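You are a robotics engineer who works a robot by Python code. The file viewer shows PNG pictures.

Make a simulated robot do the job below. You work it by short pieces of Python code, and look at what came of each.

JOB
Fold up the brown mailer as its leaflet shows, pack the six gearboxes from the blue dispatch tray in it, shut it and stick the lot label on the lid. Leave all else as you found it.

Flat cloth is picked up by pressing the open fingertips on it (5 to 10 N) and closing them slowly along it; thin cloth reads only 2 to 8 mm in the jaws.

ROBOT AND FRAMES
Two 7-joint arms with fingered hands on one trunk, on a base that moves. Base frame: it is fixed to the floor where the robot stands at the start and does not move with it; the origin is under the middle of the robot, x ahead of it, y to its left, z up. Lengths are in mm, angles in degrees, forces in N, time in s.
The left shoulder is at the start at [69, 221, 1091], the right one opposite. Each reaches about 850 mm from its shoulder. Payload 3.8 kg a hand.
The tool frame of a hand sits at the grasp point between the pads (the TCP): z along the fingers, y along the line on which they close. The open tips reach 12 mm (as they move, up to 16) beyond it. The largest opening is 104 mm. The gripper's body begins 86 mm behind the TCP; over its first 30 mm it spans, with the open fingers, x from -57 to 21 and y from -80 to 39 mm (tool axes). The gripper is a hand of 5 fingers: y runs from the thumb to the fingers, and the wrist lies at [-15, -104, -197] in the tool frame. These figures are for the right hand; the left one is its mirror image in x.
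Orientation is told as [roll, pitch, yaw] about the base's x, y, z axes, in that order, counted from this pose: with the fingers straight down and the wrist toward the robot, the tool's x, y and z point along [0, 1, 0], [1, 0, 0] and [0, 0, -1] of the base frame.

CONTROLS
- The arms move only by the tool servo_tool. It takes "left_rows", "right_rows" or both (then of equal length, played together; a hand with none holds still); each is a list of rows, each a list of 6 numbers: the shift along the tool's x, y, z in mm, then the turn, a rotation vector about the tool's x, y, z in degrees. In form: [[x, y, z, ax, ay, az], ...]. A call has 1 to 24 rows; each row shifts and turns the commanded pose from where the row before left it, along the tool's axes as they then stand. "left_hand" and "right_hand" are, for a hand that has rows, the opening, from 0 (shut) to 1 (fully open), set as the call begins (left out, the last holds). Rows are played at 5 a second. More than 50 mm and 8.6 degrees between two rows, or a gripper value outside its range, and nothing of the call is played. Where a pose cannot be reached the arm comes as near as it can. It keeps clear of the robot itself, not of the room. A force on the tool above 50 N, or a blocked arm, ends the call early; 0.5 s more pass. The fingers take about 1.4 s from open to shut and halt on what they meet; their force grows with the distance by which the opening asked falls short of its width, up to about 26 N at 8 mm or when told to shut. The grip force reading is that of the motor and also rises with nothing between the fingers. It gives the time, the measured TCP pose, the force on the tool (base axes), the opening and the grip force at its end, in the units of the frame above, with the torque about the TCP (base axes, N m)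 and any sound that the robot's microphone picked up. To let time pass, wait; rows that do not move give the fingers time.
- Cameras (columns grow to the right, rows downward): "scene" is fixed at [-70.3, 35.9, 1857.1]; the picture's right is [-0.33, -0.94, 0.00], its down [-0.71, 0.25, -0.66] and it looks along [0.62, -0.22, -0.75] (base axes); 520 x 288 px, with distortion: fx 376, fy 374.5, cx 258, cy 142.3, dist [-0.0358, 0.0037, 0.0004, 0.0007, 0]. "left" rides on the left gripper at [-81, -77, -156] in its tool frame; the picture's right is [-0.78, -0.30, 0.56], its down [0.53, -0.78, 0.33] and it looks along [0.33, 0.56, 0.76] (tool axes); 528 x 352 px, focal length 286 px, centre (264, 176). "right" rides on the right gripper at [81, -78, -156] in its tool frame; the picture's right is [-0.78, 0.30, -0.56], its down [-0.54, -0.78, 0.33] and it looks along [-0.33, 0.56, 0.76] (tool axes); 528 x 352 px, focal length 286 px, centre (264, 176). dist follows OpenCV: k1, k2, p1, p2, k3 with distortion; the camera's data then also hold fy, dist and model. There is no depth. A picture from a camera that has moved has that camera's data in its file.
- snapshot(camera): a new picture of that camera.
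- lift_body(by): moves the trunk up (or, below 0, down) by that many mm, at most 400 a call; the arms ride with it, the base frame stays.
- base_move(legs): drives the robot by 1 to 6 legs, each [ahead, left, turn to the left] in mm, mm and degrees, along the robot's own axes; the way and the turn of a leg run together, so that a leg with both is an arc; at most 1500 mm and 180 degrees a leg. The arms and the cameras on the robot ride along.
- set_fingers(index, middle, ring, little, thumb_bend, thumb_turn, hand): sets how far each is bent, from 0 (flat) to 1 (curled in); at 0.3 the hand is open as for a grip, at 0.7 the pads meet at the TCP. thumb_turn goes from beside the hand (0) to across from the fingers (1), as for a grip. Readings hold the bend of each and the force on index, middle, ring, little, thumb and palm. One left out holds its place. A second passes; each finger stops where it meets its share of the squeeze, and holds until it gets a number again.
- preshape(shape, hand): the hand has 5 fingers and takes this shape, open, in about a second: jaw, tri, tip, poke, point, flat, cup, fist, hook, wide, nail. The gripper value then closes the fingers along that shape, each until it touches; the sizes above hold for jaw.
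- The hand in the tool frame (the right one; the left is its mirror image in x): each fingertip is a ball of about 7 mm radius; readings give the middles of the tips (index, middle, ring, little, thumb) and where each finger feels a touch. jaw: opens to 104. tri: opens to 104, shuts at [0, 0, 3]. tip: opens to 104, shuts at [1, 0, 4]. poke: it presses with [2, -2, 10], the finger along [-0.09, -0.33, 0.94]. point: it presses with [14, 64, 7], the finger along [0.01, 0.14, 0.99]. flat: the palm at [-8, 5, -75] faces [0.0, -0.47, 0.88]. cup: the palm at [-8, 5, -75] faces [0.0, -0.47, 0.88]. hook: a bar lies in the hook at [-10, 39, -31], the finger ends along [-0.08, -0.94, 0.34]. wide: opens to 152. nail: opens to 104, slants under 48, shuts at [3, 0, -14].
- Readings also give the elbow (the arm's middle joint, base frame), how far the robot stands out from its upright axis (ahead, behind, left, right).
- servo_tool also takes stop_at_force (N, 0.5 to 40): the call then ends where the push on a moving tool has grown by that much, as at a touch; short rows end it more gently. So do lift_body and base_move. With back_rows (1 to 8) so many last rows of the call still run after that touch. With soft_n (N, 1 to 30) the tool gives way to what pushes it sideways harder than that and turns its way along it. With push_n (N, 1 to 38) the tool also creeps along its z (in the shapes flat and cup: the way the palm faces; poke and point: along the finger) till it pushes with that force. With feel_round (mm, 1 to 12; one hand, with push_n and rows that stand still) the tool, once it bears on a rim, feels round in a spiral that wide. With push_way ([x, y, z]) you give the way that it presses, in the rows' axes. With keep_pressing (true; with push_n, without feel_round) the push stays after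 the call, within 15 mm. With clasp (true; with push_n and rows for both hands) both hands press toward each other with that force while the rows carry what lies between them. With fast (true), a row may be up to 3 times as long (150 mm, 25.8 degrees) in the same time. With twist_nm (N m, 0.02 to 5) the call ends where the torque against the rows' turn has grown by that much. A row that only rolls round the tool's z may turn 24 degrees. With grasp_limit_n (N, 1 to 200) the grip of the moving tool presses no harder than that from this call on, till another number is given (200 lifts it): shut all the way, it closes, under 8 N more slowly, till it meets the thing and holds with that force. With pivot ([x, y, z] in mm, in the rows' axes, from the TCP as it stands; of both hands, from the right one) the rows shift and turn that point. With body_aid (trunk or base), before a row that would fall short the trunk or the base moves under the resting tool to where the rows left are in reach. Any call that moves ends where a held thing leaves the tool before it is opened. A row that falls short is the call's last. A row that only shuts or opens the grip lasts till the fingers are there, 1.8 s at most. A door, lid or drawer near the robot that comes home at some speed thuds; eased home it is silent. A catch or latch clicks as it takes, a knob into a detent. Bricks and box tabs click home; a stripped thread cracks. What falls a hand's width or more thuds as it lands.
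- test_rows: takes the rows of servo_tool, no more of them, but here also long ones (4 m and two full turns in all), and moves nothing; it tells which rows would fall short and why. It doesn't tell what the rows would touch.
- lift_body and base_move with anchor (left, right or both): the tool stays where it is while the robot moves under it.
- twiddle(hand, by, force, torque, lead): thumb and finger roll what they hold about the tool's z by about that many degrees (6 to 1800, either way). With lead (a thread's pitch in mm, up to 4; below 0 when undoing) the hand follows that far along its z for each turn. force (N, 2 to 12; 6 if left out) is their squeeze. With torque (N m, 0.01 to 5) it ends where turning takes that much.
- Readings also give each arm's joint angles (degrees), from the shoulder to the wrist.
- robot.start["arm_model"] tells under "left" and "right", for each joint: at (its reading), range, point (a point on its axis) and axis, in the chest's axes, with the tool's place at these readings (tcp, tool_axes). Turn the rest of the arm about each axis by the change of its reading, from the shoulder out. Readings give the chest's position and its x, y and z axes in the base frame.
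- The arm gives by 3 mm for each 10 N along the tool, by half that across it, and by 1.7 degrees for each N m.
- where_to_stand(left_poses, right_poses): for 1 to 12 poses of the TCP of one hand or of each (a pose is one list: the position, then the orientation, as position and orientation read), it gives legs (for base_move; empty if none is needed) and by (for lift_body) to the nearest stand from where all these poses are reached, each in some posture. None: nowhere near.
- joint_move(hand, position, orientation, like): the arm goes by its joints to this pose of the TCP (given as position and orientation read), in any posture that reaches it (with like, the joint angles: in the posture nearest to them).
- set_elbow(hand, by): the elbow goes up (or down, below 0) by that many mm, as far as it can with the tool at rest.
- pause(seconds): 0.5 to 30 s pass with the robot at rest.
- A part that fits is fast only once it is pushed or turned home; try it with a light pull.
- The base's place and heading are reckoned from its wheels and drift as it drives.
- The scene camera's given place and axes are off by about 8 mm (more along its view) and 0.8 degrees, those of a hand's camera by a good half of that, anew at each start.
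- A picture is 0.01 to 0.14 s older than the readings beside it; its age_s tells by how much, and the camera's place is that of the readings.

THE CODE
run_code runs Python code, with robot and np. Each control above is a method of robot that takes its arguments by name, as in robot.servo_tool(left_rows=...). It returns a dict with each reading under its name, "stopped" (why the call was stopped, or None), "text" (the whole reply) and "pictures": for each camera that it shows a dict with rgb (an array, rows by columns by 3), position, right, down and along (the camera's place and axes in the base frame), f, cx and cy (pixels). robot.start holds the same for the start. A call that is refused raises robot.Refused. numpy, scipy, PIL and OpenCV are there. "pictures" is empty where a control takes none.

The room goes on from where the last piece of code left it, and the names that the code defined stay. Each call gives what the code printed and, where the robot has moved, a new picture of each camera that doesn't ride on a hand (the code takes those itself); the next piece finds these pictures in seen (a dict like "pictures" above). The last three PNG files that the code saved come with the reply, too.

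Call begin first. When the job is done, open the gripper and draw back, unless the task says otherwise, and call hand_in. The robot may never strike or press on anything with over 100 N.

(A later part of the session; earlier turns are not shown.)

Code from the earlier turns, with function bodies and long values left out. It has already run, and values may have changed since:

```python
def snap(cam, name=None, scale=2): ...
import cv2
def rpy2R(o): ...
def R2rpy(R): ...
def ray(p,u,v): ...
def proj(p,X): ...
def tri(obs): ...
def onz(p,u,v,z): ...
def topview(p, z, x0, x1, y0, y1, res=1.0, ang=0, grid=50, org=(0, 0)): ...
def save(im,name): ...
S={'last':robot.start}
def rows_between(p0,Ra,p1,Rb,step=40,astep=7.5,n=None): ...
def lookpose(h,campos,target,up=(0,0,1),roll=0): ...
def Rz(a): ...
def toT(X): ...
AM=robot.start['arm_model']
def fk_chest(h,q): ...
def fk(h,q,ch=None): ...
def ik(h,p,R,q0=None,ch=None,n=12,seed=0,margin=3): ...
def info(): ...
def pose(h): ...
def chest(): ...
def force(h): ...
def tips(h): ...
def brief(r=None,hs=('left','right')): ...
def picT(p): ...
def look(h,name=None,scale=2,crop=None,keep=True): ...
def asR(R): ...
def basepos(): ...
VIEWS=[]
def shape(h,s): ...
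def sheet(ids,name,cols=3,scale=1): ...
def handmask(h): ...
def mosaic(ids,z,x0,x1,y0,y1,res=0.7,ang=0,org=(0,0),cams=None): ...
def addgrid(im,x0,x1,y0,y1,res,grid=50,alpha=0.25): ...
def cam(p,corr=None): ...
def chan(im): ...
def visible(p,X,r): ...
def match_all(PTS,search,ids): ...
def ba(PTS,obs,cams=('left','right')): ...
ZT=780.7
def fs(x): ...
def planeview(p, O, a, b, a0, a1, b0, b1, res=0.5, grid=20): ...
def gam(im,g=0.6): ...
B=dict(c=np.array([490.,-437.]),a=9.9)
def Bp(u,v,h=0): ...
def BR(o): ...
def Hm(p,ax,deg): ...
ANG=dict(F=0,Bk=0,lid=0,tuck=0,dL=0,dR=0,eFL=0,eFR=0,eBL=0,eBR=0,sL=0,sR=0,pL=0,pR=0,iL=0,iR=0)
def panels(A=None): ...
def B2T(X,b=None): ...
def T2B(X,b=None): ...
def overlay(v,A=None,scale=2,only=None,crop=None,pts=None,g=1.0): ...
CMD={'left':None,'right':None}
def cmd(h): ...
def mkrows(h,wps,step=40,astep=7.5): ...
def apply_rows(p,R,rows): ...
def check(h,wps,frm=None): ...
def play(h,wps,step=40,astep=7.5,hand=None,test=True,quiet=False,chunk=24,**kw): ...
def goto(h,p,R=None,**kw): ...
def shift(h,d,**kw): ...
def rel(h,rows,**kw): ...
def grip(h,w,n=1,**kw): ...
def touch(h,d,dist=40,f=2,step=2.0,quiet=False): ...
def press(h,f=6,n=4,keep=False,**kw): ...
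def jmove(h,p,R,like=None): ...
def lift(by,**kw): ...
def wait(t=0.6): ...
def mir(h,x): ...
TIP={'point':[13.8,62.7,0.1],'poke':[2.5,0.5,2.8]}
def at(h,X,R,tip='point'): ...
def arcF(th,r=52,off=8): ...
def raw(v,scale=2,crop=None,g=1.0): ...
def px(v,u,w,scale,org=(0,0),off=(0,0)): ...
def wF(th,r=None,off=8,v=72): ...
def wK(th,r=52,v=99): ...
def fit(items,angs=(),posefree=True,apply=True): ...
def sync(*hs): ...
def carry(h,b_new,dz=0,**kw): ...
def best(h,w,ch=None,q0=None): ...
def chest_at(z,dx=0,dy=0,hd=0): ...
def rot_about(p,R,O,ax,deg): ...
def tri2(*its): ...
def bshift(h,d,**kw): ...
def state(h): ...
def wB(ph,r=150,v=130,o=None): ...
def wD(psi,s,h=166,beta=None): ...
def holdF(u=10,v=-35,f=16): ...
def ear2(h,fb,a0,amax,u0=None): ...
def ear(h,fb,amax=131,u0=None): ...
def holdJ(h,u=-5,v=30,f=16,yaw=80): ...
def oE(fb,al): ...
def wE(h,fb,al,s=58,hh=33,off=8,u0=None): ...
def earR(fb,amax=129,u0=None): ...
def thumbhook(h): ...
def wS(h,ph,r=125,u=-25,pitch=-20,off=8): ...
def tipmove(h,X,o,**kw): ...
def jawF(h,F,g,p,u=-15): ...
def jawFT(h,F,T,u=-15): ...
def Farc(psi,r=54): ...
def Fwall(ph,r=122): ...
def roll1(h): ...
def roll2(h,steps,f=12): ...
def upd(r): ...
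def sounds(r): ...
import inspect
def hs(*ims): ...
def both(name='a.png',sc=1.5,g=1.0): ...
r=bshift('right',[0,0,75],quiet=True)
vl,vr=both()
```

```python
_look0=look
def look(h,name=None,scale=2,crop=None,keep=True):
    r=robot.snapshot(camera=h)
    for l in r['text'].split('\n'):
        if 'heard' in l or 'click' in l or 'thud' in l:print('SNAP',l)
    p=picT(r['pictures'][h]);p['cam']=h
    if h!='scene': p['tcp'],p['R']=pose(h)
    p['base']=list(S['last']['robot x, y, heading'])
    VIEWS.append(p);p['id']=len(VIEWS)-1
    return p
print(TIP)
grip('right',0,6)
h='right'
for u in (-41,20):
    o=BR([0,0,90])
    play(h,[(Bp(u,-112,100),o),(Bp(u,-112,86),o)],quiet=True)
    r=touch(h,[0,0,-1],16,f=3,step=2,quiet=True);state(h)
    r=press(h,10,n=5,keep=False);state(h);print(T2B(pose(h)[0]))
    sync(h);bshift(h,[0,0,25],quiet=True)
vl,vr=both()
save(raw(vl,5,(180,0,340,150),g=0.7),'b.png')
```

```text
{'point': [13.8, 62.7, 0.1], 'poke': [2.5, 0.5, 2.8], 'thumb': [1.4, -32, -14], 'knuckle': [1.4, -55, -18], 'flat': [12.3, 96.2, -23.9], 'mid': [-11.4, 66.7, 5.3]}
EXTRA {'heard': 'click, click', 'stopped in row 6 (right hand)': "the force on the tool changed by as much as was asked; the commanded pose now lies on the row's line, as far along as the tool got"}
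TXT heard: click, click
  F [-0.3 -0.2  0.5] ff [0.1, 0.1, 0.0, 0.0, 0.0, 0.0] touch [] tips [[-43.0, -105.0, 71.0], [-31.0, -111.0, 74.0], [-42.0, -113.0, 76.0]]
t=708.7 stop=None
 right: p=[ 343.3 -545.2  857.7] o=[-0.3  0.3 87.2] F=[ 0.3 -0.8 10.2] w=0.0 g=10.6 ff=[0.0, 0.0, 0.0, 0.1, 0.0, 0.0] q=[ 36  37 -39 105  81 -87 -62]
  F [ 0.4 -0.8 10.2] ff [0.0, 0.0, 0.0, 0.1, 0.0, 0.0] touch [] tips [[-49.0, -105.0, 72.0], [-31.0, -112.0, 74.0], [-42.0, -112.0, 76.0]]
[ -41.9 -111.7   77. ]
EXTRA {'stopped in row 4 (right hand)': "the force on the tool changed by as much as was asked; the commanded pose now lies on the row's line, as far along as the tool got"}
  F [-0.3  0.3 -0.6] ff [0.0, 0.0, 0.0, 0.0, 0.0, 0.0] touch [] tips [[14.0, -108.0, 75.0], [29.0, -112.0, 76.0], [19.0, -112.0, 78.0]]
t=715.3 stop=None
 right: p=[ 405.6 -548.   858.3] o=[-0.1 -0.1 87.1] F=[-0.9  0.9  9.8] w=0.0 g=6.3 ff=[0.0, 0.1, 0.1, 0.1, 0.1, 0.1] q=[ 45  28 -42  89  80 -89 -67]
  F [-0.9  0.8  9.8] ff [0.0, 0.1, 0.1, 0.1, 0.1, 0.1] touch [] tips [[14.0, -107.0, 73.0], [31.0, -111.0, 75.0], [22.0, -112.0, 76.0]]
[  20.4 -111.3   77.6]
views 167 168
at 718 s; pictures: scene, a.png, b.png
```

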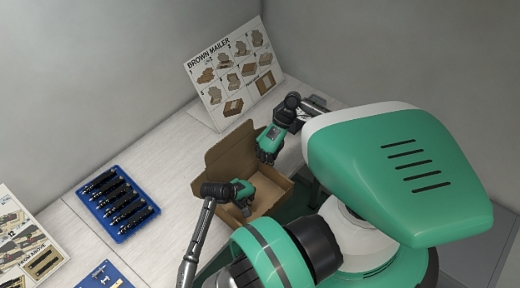

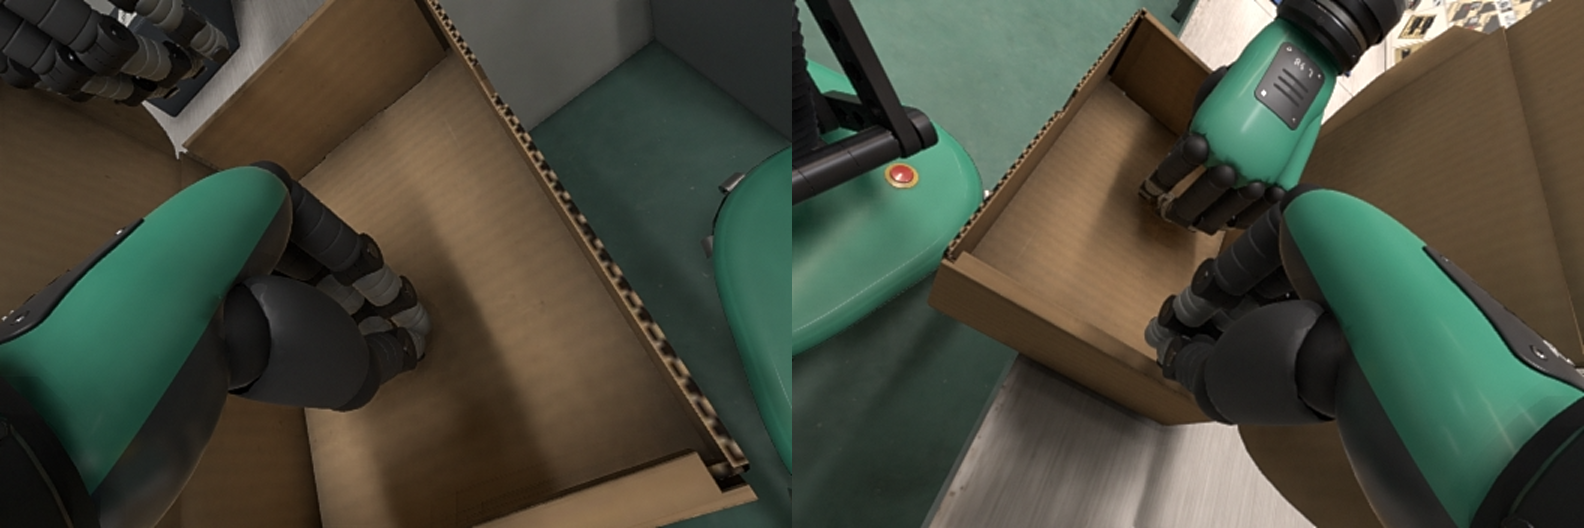

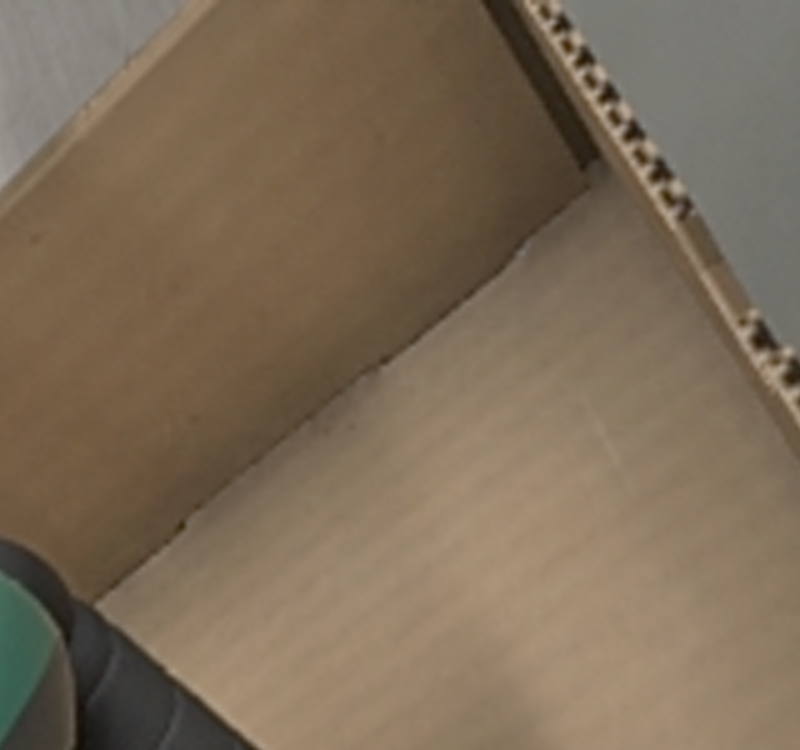

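```python
ANG.update(sR=90,pR=90,iR=90,eFR=90,eBR=90)
sync('left');bshift('left',[0,0,30],quiet=True,test=False);sync('left')
play('left',[(Bp(0,40,105),BR([0,0,-90])),(Bp(-15,112,105),BR([0,0,-90]))],quiet=True)
grip('left',0.35,3,grasp_limit_n=18)
play('right',[(Bp(-15,-112,105),BR([0,0,90]))],quiet=True,hand=0.35,grasp_limit_n=18)
vl,vr=both()
save(hs(overlay(vl,scale=1.5),overlay(vr,scale=1.5)),'b.png')
```

```text
views 169 170
at 727 s; pictures: scene, a.png, b.png
```

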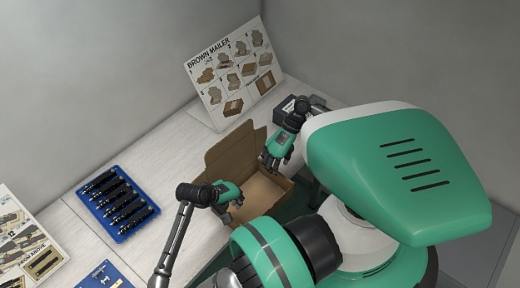

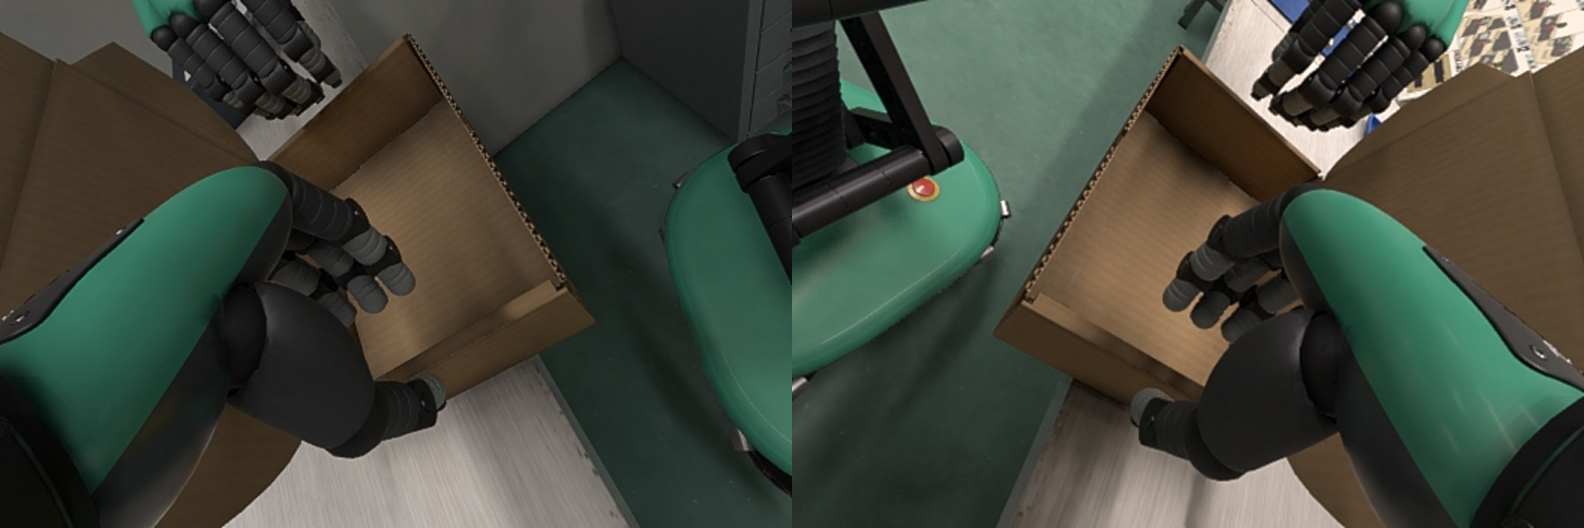

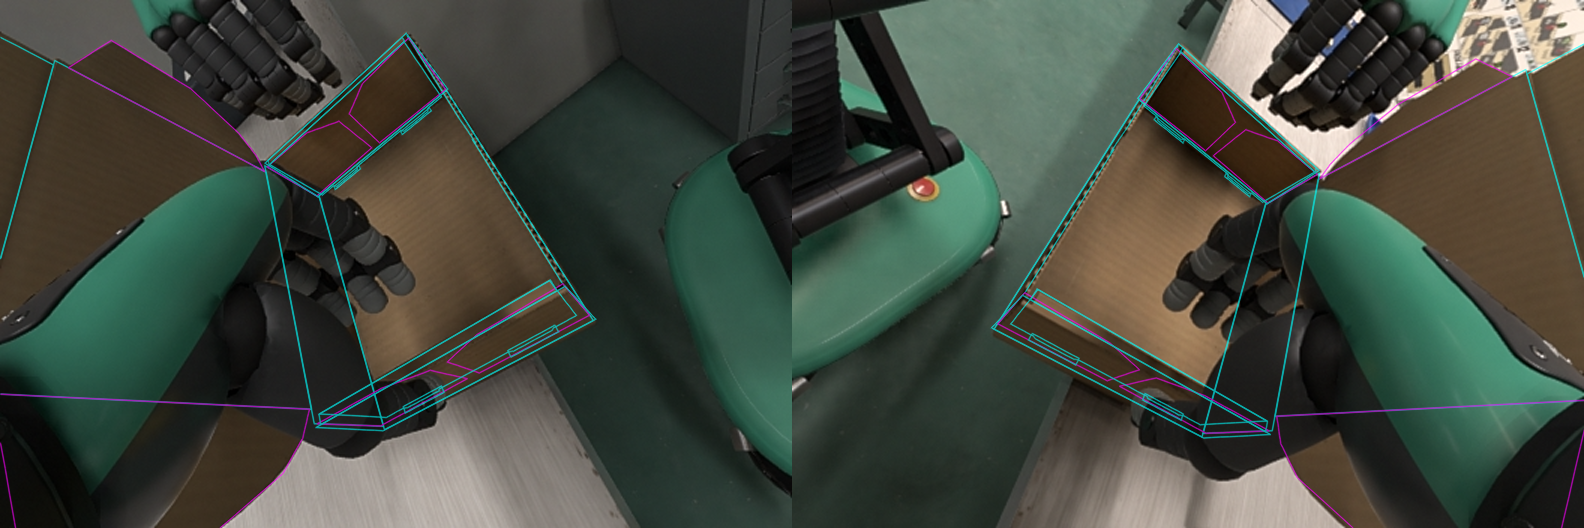

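```python
def play2(wl,wr,step=30,astep=6,test=True,hands=None,**kw):
    # wl, wr: equally long lists of (p,R)
    pl,Rl=cmd('left');pr,Rr=cmd('right');L=[];Rr_=[]
    for (p1,R1),(p2,R2) in zip(wl,wr):
        R1=asR(R1);R2=asR(R2);p1=np.array(p1,float);p2=np.array(p2,float)
        n=max(len(rows_between(pl,Rl,p1,R1,step,astep)),len(rows_between(pr,Rr,p2,R2,step,astep)))
        L+=rows_between(pl,Rl,p1,R1,n=n);Rr_+=rows_between(pr,Rr,p2,R2,n=n);pl,Rl,pr,Rr=p1,R1,p2,R2
    if test:
        for h,w in (('left',wl),('right',wr)):
            ok,t=check(h,w)
            if not ok:print('NOT MOVED',t);raise RuntimeError('short')
    for i in range(0,len(L),24):
        a=dict(left_rows=L[i:i+24],right_rows=Rr_[i:i+24])
        if hands is not None and i==0:
            for h,g in zip(('left','right'),hands):
                if g is not None:a[h+'_hand']=float(g)
        cl,cr=cmd('left'),cmd('right')
        r=upd(robot.servo_tool(**a,**kw))
        if r['stopped']:CMD['left']=CMD['right']=None;print('STOP',r['stopped']);break
        CMD['left']=apply_rows(*cl,a['left_rows']);CMD['right']=apply_rows(*cr,a['right_rows'])
    return r
def Bq(b,u,v,h):return np.r_[b['c'],ZT]+Rz(b['a'])@np.array([u,v,h],float)
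def sides(b,h,u=-15):return [(Bq(b,u,112.3,h),Rz(b['a'])@asR([0,0,-90]))],[(Bq(b,u,-112.3,h),Rz(b['a'])@asR([0,0,90]))]
b2=dict(c=np.array([468.,-436.]),a=0.0)
print(check('left',sides(b2,46)[0]),check('right',sides(b2,46)[1]))
r=play2(*sides(B,45),stop_at_force=6);brief()
if not r['stopped']:
    r=play2(*[x*5 for x in sides(B,45)],hands=(0,0),test=False);brief()
```

```text
(True, 'every row is in reach\nleft fingertips at the last pose, as now bent (base frame): [[564.0, -60.0, 821.0], [578.0, -51.0, 821.0], [592.0, -44.0, 825.0], [606.0, -38.0, 837.0], [541.0, -13.0, 823.0]]') (True, 'every row is in reach\nright fingertips at the last pose, as now bent (base frame): [[654.0, -212.0, 818.0], [668.0, -203.0, 819.0], [683.0, -194.0, 821.0], [694.0, -185.0, 834.0], [686.0, -253.0, 819.0]]')
t=729.5 stop=None
 left: p=[ 382.1 -322.4  825.3] o=[  0.    0.  -92.8] F=[-0.2  0.3  0.1] w=35.8 g=0.1 ff=[0.0, 0.0, 0.1, 0.1, 0.0, 0.1] q=[ 10  54 -28 124  68 -63 -33]
 right: p=[ 365.9 -550.1  821.7] o=[ 0.2 -0.1 87.2] F=[-0.  -0.2  0.3] w=37.1 g=0.0 ff=[0.0, 0.1, 0.1, 0.0, 0.1, 0.1] q=[ 36  33 -41  96  79 -85 -68]
t=732.3 stop=None
 left: p=[ 381.8 -322.8  825.5] o=[  0.   0. -93.] F=[-0.1 -2.8  1. ] w=4.5 g=18.0 ff=[9.6, 4.0, 2.0, 2.4, 15.9, 0.0] q=[ 10  54 -28 124  68 -63 -33]
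 right: p=[ 365.8 -549.7  821.8] o=[ 0.1  0.  87.6] F=[ 0.2  3.3 -0.7] w=8.2 g=18.0 ff=[8.0, 3.9, 2.4, 2.3, 13.9, 0.0] q=[ 37  33 -41  96  79 -86 -68]
at 732 s; pictures: scene
```

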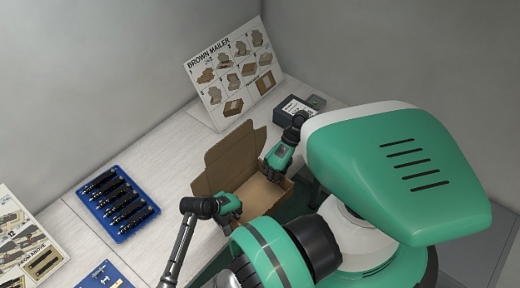

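```python
sync()
def rigid(h,b_new,dz=0,b_old=None):
    p,R=cmd(h);b_old=b_old or B
    pl_=Rz(b_old['a']).T@(p-np.r_[b_old['c'],ZT]);Rl=Rz(b_old['a']).T@R
    return (Bq(b_new,*pl_)+[0,0,dz],Rz(b_new['a'])@Rl)
W={h:[rigid(h,B,8),rigid(h,b2,8),rigid(h,b2,1.0)] for h in ('left','right')}
r=play2(W['left'],W['right'],step=12);brief()
B.update(c=b2['c'].copy(),a=b2['a'])
r=play2([cmd('left')]*4,[cmd('right')]*4,hands=(.35,.35),test=False)
r=play2([(cmd('left')[0]+[0,0,70],cmd('left')[1])],[(cmd('right')[0]+[0,0,70],cmd('right')[1])]);sync()
vl,vr=both()
save(hs(overlay(vl,scale=1.5),overlay(vr,scale=1.5)),'a.png')
```

```text
t=735.1 stop=None
 left: p=[ 454.8 -321.9  826. ] o=[  0.    0.2 -90.1] F=[-0.2 -2.4 -0.6] w=4.5 g=18.1 ff=[9.5, 4.5, 2.8, 2.4, 16.1, 0.1] q=[ 20  49 -28 111  72 -67 -38]
 right: p=[ 450.7 -549.4  822.9] o=[ 0.3  0.3 90.6] F=[-0.3  2.5 -0.9] w=7.9 g=17.7 ff=[8.1, 3.9, 2.6, 2.6, 14.4, 0.0] q=[ 50  19 -45  70  78 -89 -78]
views 171 172
at 739 s; pictures: scene, a.png
```

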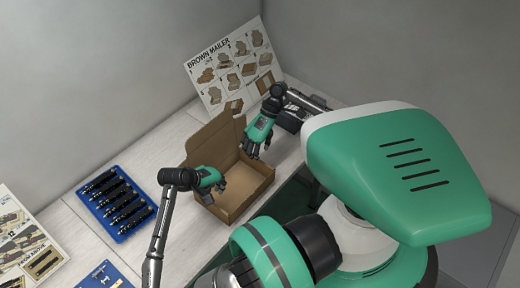

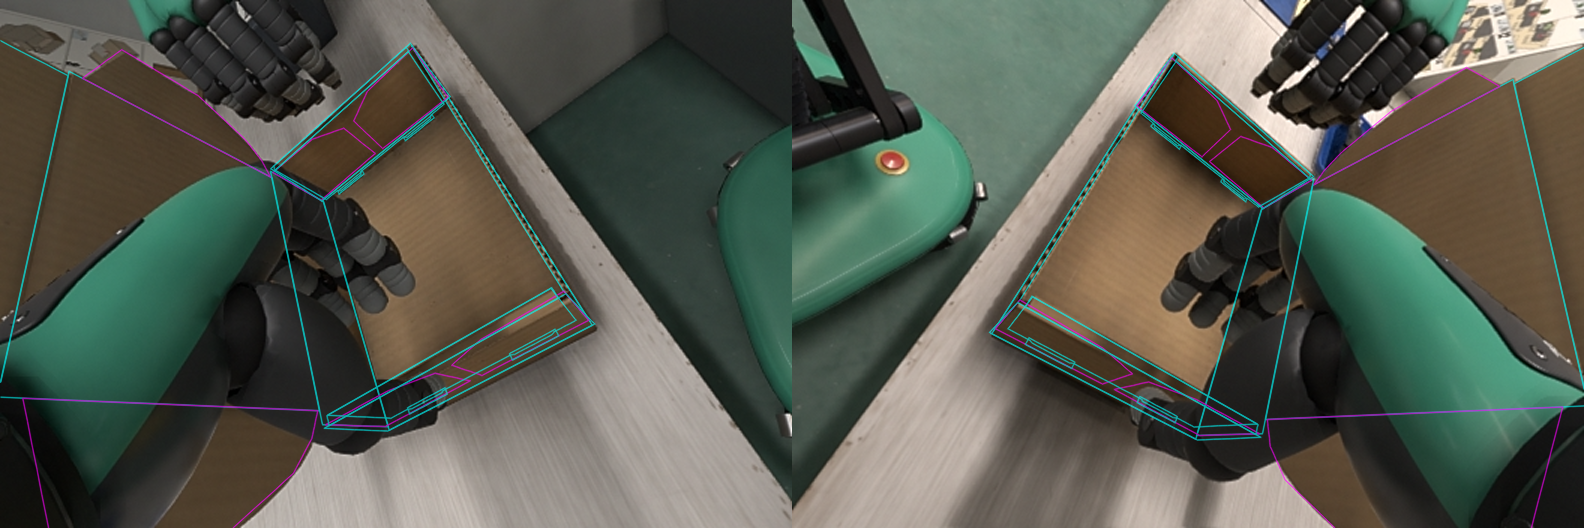

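```python
print(basepos(),chest())
```

```text
[   9.5 -327.9  -19.9] (array([   3.9, -326.8, 1197.6]), array([[ 0.9,  0.3,  0.1],
       [-0.3,  0.9, -0. ],
       [-0.1, -0. ,  1. ]]))
at 739 s; pictures: none, as the robot has not moved
```

```python
bp=basepos()
def ev(bx,by,hd,z,W,h='left',q0=None):
    ch=chest_at(z,bx-bp[0],by-bp[1],hd);out=[]
    for w in W:
        s=ik(h,w[0],asR(w[1]),q0=np.array(q0 if q0 is not None else S['last'][h+'_joint angles'],float),ch=ch,n=1)
        out.append((round(s[0][0]),int(s[0][1][3])) if s else None)
    return out
W=[([620,-140,800],[0,0,0]),([850,-140,800],[0,0,0]),([850,-140,800],[0,-15,0]),([850,-140,880],[0,-15,0]),(Bp(0,70,18),[0,0,-90]),(Bp(0,-70,18),[0,0,-90]),(Bp(0,-70,130),[0,0,-90]),(Bp(0,70,130),[0,0,-90])]
for bx,by,hd in ((100,-328,0),(100,-380,0),(80,-380,-15),(100,-450,0)):
    for z in (1200,1130,1060):
        print(bx,by,hd,z,ev(bx,by,hd,z,W))
print(AM['left']['range'])
```

```text
100 -328 0 1200 [(39, 104), None, (32, 37), (37, 53), (39, 104), (25, 85), (32, 95), (30, 114)]
100 -328 0 1130 [(28, 116), (36, 41), (38, 61), (41, 68), (28, 115), (30, 96), (28, 101), (23, 120)]
100 -328 0 1060 [(22, 122), (39, 52), (41, 71), (43, 73), (23, 121), (28, 102), (23, 102), (18, 121)]
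100 -380 0 1200 [(39, 104), None, (35, 37), (42, 53), (35, 108), (33, 94), (39, 103), (26, 118)]
100 -380 0 1130 [(28, 115), (39, 41), (43, 61), (46, 68), (24, 119), (39, 105), (32, 109), (19, 124)]
100 -380 0 1060 [(22, 121), (44, 52), (46, 70), (48, 73), (18, 125), (33, 110), (20, 110), (18, 125)]
80 -380 -15 1200 [(32, 111), (35, 37), (53, 56), (58, 68), (27, 116), (40, 103), (31, 113), (17, 126)]
80 -380 -15 1130 [(21, 122), (54, 59), (59, 73), (55, 79), (16, 128), (29, 114), (24, 119), (10, 133)]
80 -380 -15 1060 [(15, 128), (44, 67), (55, 81), (48, 84), (10, 134), (23, 120), (19, 120), (10, 134)]
100 -450 0 1200 [(42, 101), None, (28, 30), (47, 49), (33, 111), (41, 102), (31, 112), (23, 121)]
100 -450 0 1130 [(31, 113), (33, 34), (48, 57), (52, 64), (21, 122), (30, 113), (25, 118), (16, 128)]
100 -450 0 1060 [(25, 118), (46, 48), (52, 67), (52, 70), (15, 128), (24, 119), (18, 119), (15, 128)]
[[-66.0, 170.0], [-23.0, 147.0], [-147.0, 147.0], [2.0, 144.0], [-164.0, 164.0], [-115.0, 115.0], [-172.0, 172.0]]
at 739 s; pictures: none, as the robot has not moved
```

```python
for z in (1200,1170,1140):print(z,ev(75,-352,-20,z,W))
play2([(Bp(-60,170,190),BR([0,0,-60]))],[(Bp(-100,-230,200),BR([0,0,45]))])
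play2([([420,-170,960],[0,0,-10])],[([300,-720,990],[0,0,10])]);brief()
r=upd(robot.base_move(legs=[[68,0,0]]));print(r['stopped']);CMD['left']=CMD['right']=None
lift(-30);print(basepos(),chest()[0])
```

```text
1200 [(29, 114), (44, 46), (55, 62), (61, 73), (26, 117), (41, 103), (31, 112), (16, 128)]
1170 [(24, 119), (54, 55), (57, 69), (59, 78), (21, 123), (36, 108), (28, 116), (12, 131)]
1140 [(20, 124), (54, 62), (60, 76), (55, 82), (16, 127), (31, 113), (25, 118), (10, 134)]
NOT MOVED left hand would fall short: row 1 (row 1: joint 4 at its end (1 is at the shoulder); short by 90.0 mm and 47.0 degrees; the last pose is in reach with the trunk moved by 100.0 mm; with body_aid the robot looks for a place from which the rows are in reach)
left fingertips at the last pose, as now bent (base frame): [[472.0, 80.0, 954.0], [466.0, 96.0, 954.0], [460.0, 112.0, 958.0], [456.0, 125.0, 970.0], [422.0, 67.0, 955.0]]
Traceback (most recent call last):
  File "code117", line 3, in <module>
    play2([([420,-170,960],[0,0,-10])],[([300,-720,990],[0,0,10])]);brief()
    ~~~~~^^^^^^^^^^^^^^^^^^^^^^^^^^^^^^^^^^^^^^^^^^^^^^^^^^^^^^^^^^
  File "code113", line 11, in play2
    if not ok:print('NOT MOVED',t);raise RuntimeError('short')
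                                   ^^^^^^^^^^^^^^^^^^^^^^^^^^^
RuntimeError: short
at 741 s; pictures: scene
```

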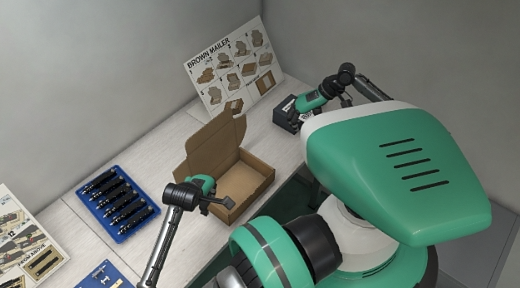

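```python
play('left',[([470,-190,950],[0,0,-35]),([540,-130,950],[0,0,0])])
r=upd(robot.base_move(legs=[[68,0,0]]));print(r['stopped']);CMD['left']=CMD['right']=None
lift(-20);print(basepos(),chest()[0])
vl,vr=both()
```

```text
t=743.6 stop=None
 left: p=[ 539.3 -130.3  946.9] o=[-0.2 -0.1 -0.1] F=[-0.1  0.3  0.5] w=34.5 g=0.0 ff=[0.0, 0.0, 0.1, 0.0, 0.0, 0.0] q=[ -6  60  13 129  40 -83  46]
None
t=746.7 stop=None
 left: p=[ 605.3 -155.2  928.1] o=[-0.2  0.  -0.2] F=[ 0.2 -0.5  0.1] w=34.5 g=0.0 ff=[0.0, 0.0, 0.1, 0.0, 0.0, 0.0] q=[ -1  49  15 130  34 -89  38]
 right: p=[ 431.1 -688.7  960.6] o=[ 0.2  0.  44.9] F=[0.3 0.3 0.9] w=36.8 g=0.0 ff=[0.1, 0.0, 0.0, 0.0, 0.0, 0.0] q=[ 37  52 -20 114  82 -83 -27]
[  74.2 -352.9  -19.9] [  75.1 -353.7 1177.4]
views 173 174
at 747 s; pictures: scene, a.png
```

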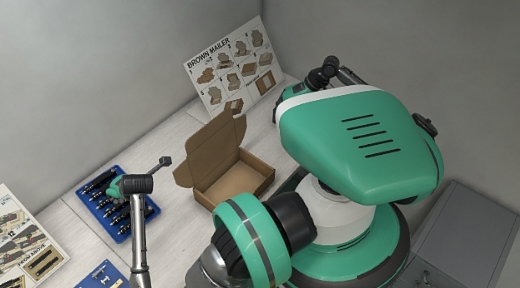

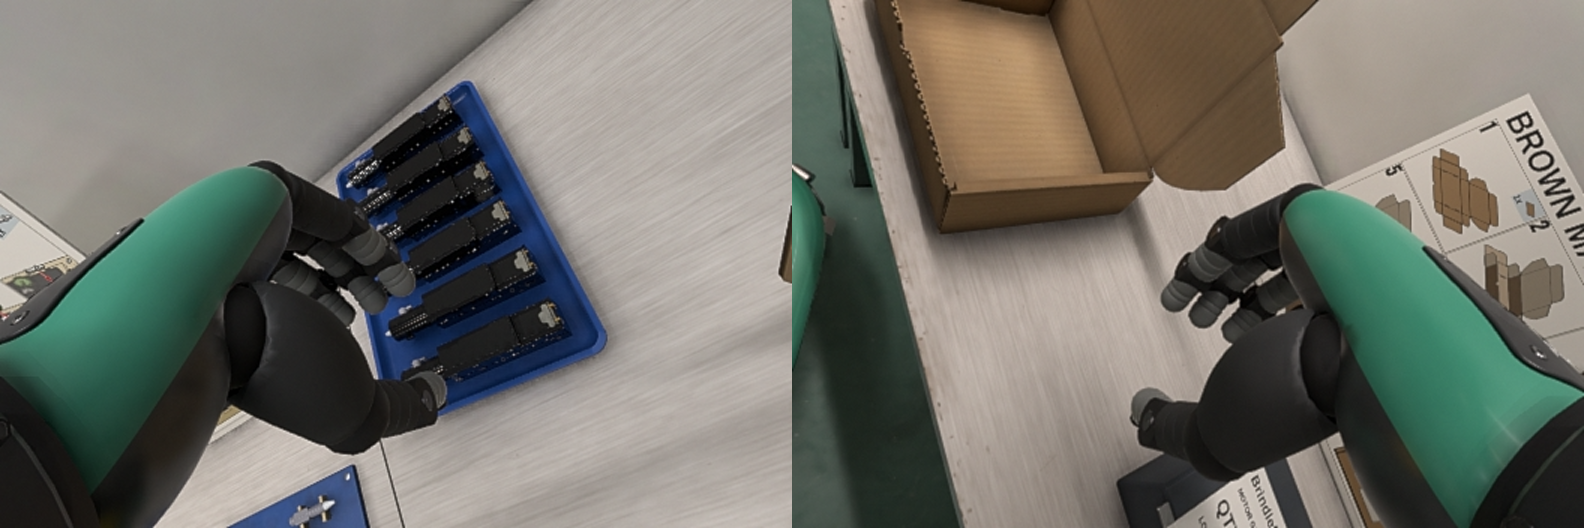

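```python
GV=[]
for p in ([600,-70,870],[680,-70,870],[760,-70,870]):
    play('left',[(p,[0,0,0])],quiet=True,hand=0.2);wait(0.5);GV.append(look('left'))
for i,v in enumerate(GV):save(raw(v,3.2,(180,0,528,352),g=0.6),f'g{i}.png')
print([v['id'] for v in GV])
```

```text
[175, 176, 177]
at 752 s; pictures: scene, g0.png, g1.png, g2.png
```

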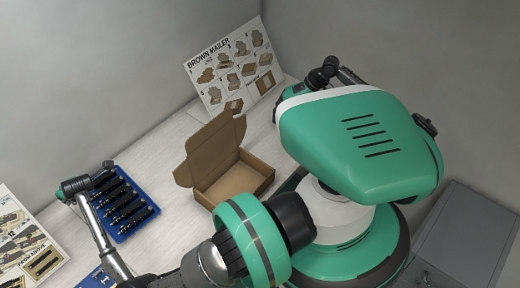

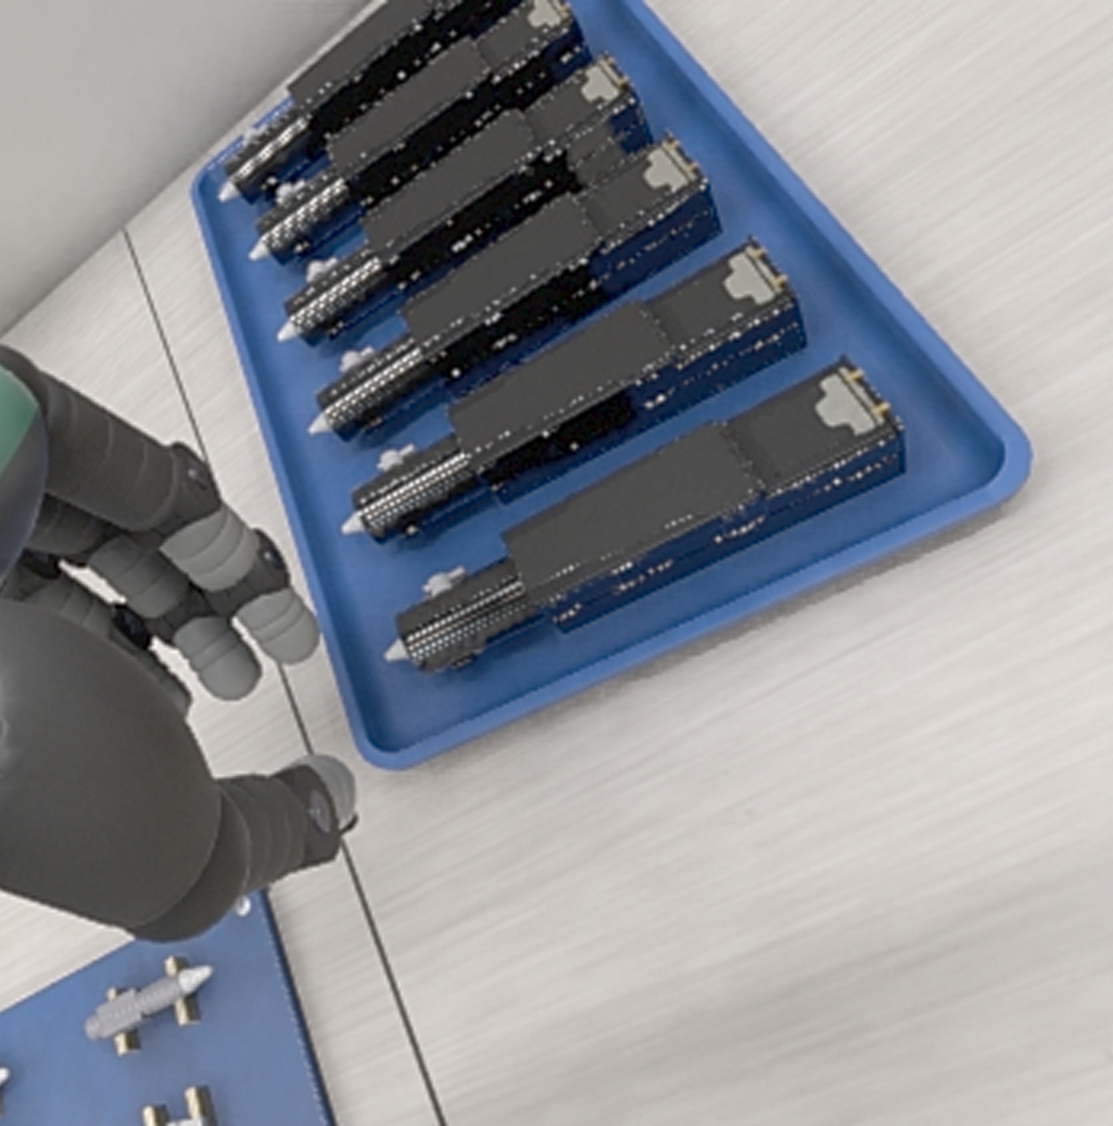

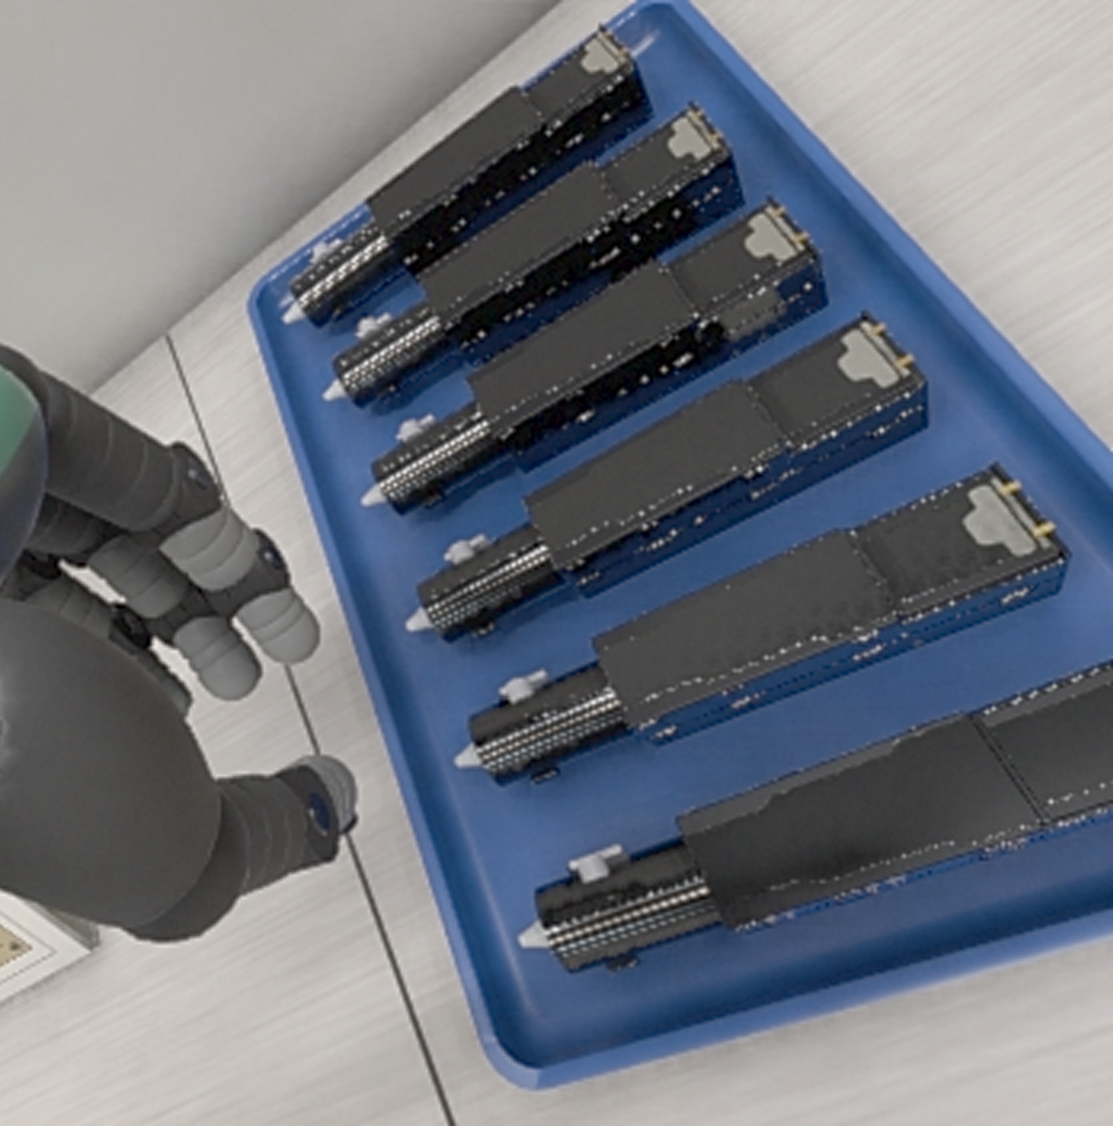

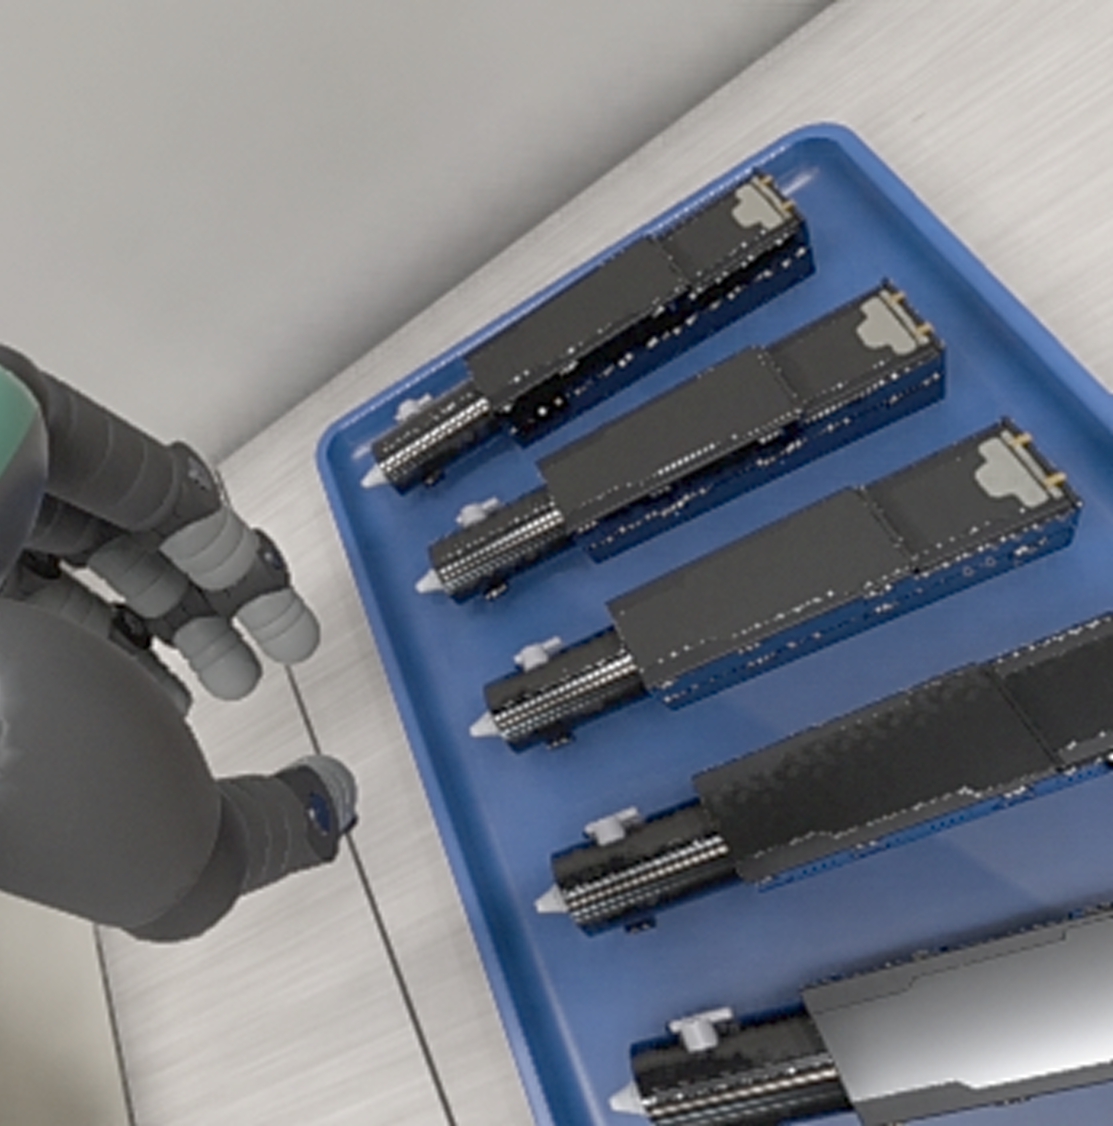

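```python
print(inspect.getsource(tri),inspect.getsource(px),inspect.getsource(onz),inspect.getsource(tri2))
def uv(x,y):return (180+(x+.5)/3.2-.5,(y+.5)/3.2-.5)
def triN(obs):
    A=np.zeros((3,3));b=np.zeros(3);L=[]
    for v,q in obs:
        o,d=ray(cam(v),*q);d=d/np.linalg.norm(d);M=np.eye(3)-np.outer(d,d);A+=M;b+=M@o;L.append((o,M))
    X=np.linalg.solve(A,b);return X,max(np.linalg.norm(M@(X-o)) for o,M in L)
D={
'1tip':{0:(386,657),1:(519,941)},'1A':{0:(500,534),1:(677,818)},'1B':{0:(535,615),1:(735,928)},
'2tip':{0:(342,530),1:(455,763),2:(610,1105)},'2A':{0:(447,405),1:(593,637),2:(803,990)},'2C':{0:(752,238),1:(997,464)},'2D':{0:(797,295),1:(1070,552)},'2Dbot':{0:(806,342),1:(1060,592)},
'3tip':{0:(310,431),1:(406,626),2:(536,906)},'3A':{0:(400,312),1:(524,497),2:(692,774)},'3B':{1:(560,570),2:(748,884)},
'4tip':{1:(361,502),2:(470,733)},'4A':{1:(467,373),2:(606,603)},'4C':{1:(775,200),2:(1008,418)},'4D':{1:(822,258),2:(1082,503)},
'5tip':{1:(324,397),2:(415,590)},'5A':{1:(415,276),2:(537,462)},'5C':{1:(695,104),2:(888,280)},'5D':{1:(733,152),2:(945,348)},
'6tip':{1:(283,321),2:(361,484)},'6A':{1:(368,203),2:(465,357)},'6C':{1:(603,27),2:(760,172)},'6D':{1:(637,68),2:(806,222)},
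'trayFL':{0:(385,768),1:(530,1090)},'trayBL':{0:(193,185),1:(248,300),2:(316,452)}}
for k,o in D.items():
    X,e=triN([(GV[i],uv(*q)) for i,q in o.items()]);print(k,(X-[0,0,ZT]).round(1),round(e,1))
```

```text
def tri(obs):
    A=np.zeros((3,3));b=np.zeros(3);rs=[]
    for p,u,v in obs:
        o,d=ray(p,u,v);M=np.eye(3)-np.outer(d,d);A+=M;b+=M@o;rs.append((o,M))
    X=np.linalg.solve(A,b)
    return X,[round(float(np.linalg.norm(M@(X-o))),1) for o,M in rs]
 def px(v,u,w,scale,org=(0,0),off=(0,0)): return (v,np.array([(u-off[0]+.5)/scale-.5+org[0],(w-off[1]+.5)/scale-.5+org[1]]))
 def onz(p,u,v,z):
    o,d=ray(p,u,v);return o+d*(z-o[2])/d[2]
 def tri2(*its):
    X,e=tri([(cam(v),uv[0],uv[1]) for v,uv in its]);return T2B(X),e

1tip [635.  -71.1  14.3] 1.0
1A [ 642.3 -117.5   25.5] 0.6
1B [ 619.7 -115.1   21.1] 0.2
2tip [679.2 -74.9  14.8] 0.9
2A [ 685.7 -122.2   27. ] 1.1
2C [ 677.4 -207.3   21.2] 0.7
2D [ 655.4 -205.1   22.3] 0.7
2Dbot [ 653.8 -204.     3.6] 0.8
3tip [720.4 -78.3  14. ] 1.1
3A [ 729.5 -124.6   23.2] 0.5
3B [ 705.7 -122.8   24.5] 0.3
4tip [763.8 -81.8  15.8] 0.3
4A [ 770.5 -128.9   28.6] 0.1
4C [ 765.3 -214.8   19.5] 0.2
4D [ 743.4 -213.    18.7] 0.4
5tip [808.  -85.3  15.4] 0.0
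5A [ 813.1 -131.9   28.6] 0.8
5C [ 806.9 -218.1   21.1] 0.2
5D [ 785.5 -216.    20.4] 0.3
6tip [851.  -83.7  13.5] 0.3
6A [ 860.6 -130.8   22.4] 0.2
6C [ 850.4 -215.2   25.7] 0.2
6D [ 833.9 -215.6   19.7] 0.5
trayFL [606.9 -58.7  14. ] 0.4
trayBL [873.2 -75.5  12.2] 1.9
at 752 s; pictures: none, as the robot has not moved
```

```python
# gearbox: tip xy, yaw (tool x toward the tip)
G={1:[635.5,-71.5,-5.6],2:[678.7,-74.9,-5.4],3:[721,-78.3,-4.6],4:[763.8,-81.8,-4.1],5:[808,-85.3,-5.1],6:[851,-84.5,-4.5]}
def gpt(g,s,w=0,h=0):
    R=Rz(g[2]);return np.array([g[0],g[1],ZT+h])+R@np.array([w,-s,0.])
def goutline(im,v,g,scale,org=(0,0),h0=2.5,col=(0,255,0)):
    p=cam(v)
    def ln(P,closed=True):
        q=(proj(p,np.array(P))-org+.5)*scale-.5;cv2.polylines(im,[np.round(q*4).astype(np.int32)],closed,col,1,cv2.LINE_AA,2)
    ln([gpt(g,45,11.5,h0+23),gpt(g,45,-11.5,h0+23),gpt(g,101,-11.5,h0+23),gpt(g,101,11.5,h0+23)])
    ln([gpt(g,101,11,h0+20),gpt(g,132,11,h0+20),gpt(g,132,-11,h0+20),gpt(g,101,-11,h0+20)],False)
    ln([gpt(g,0,0,h0+12),gpt(g,45,0,h0+12)],False)
for i,v in enumerate(GV[1:]):
    im=np.ascontiguousarray(raw(v,3.2,(180,0,528,352),g=0.6))
    for g in G.values():goutline(im,v,g,3.2,(180,0))
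    save(im,f'g{i}.png')
```

```text
at 752 s; pictures: g0.png, g1.png
```

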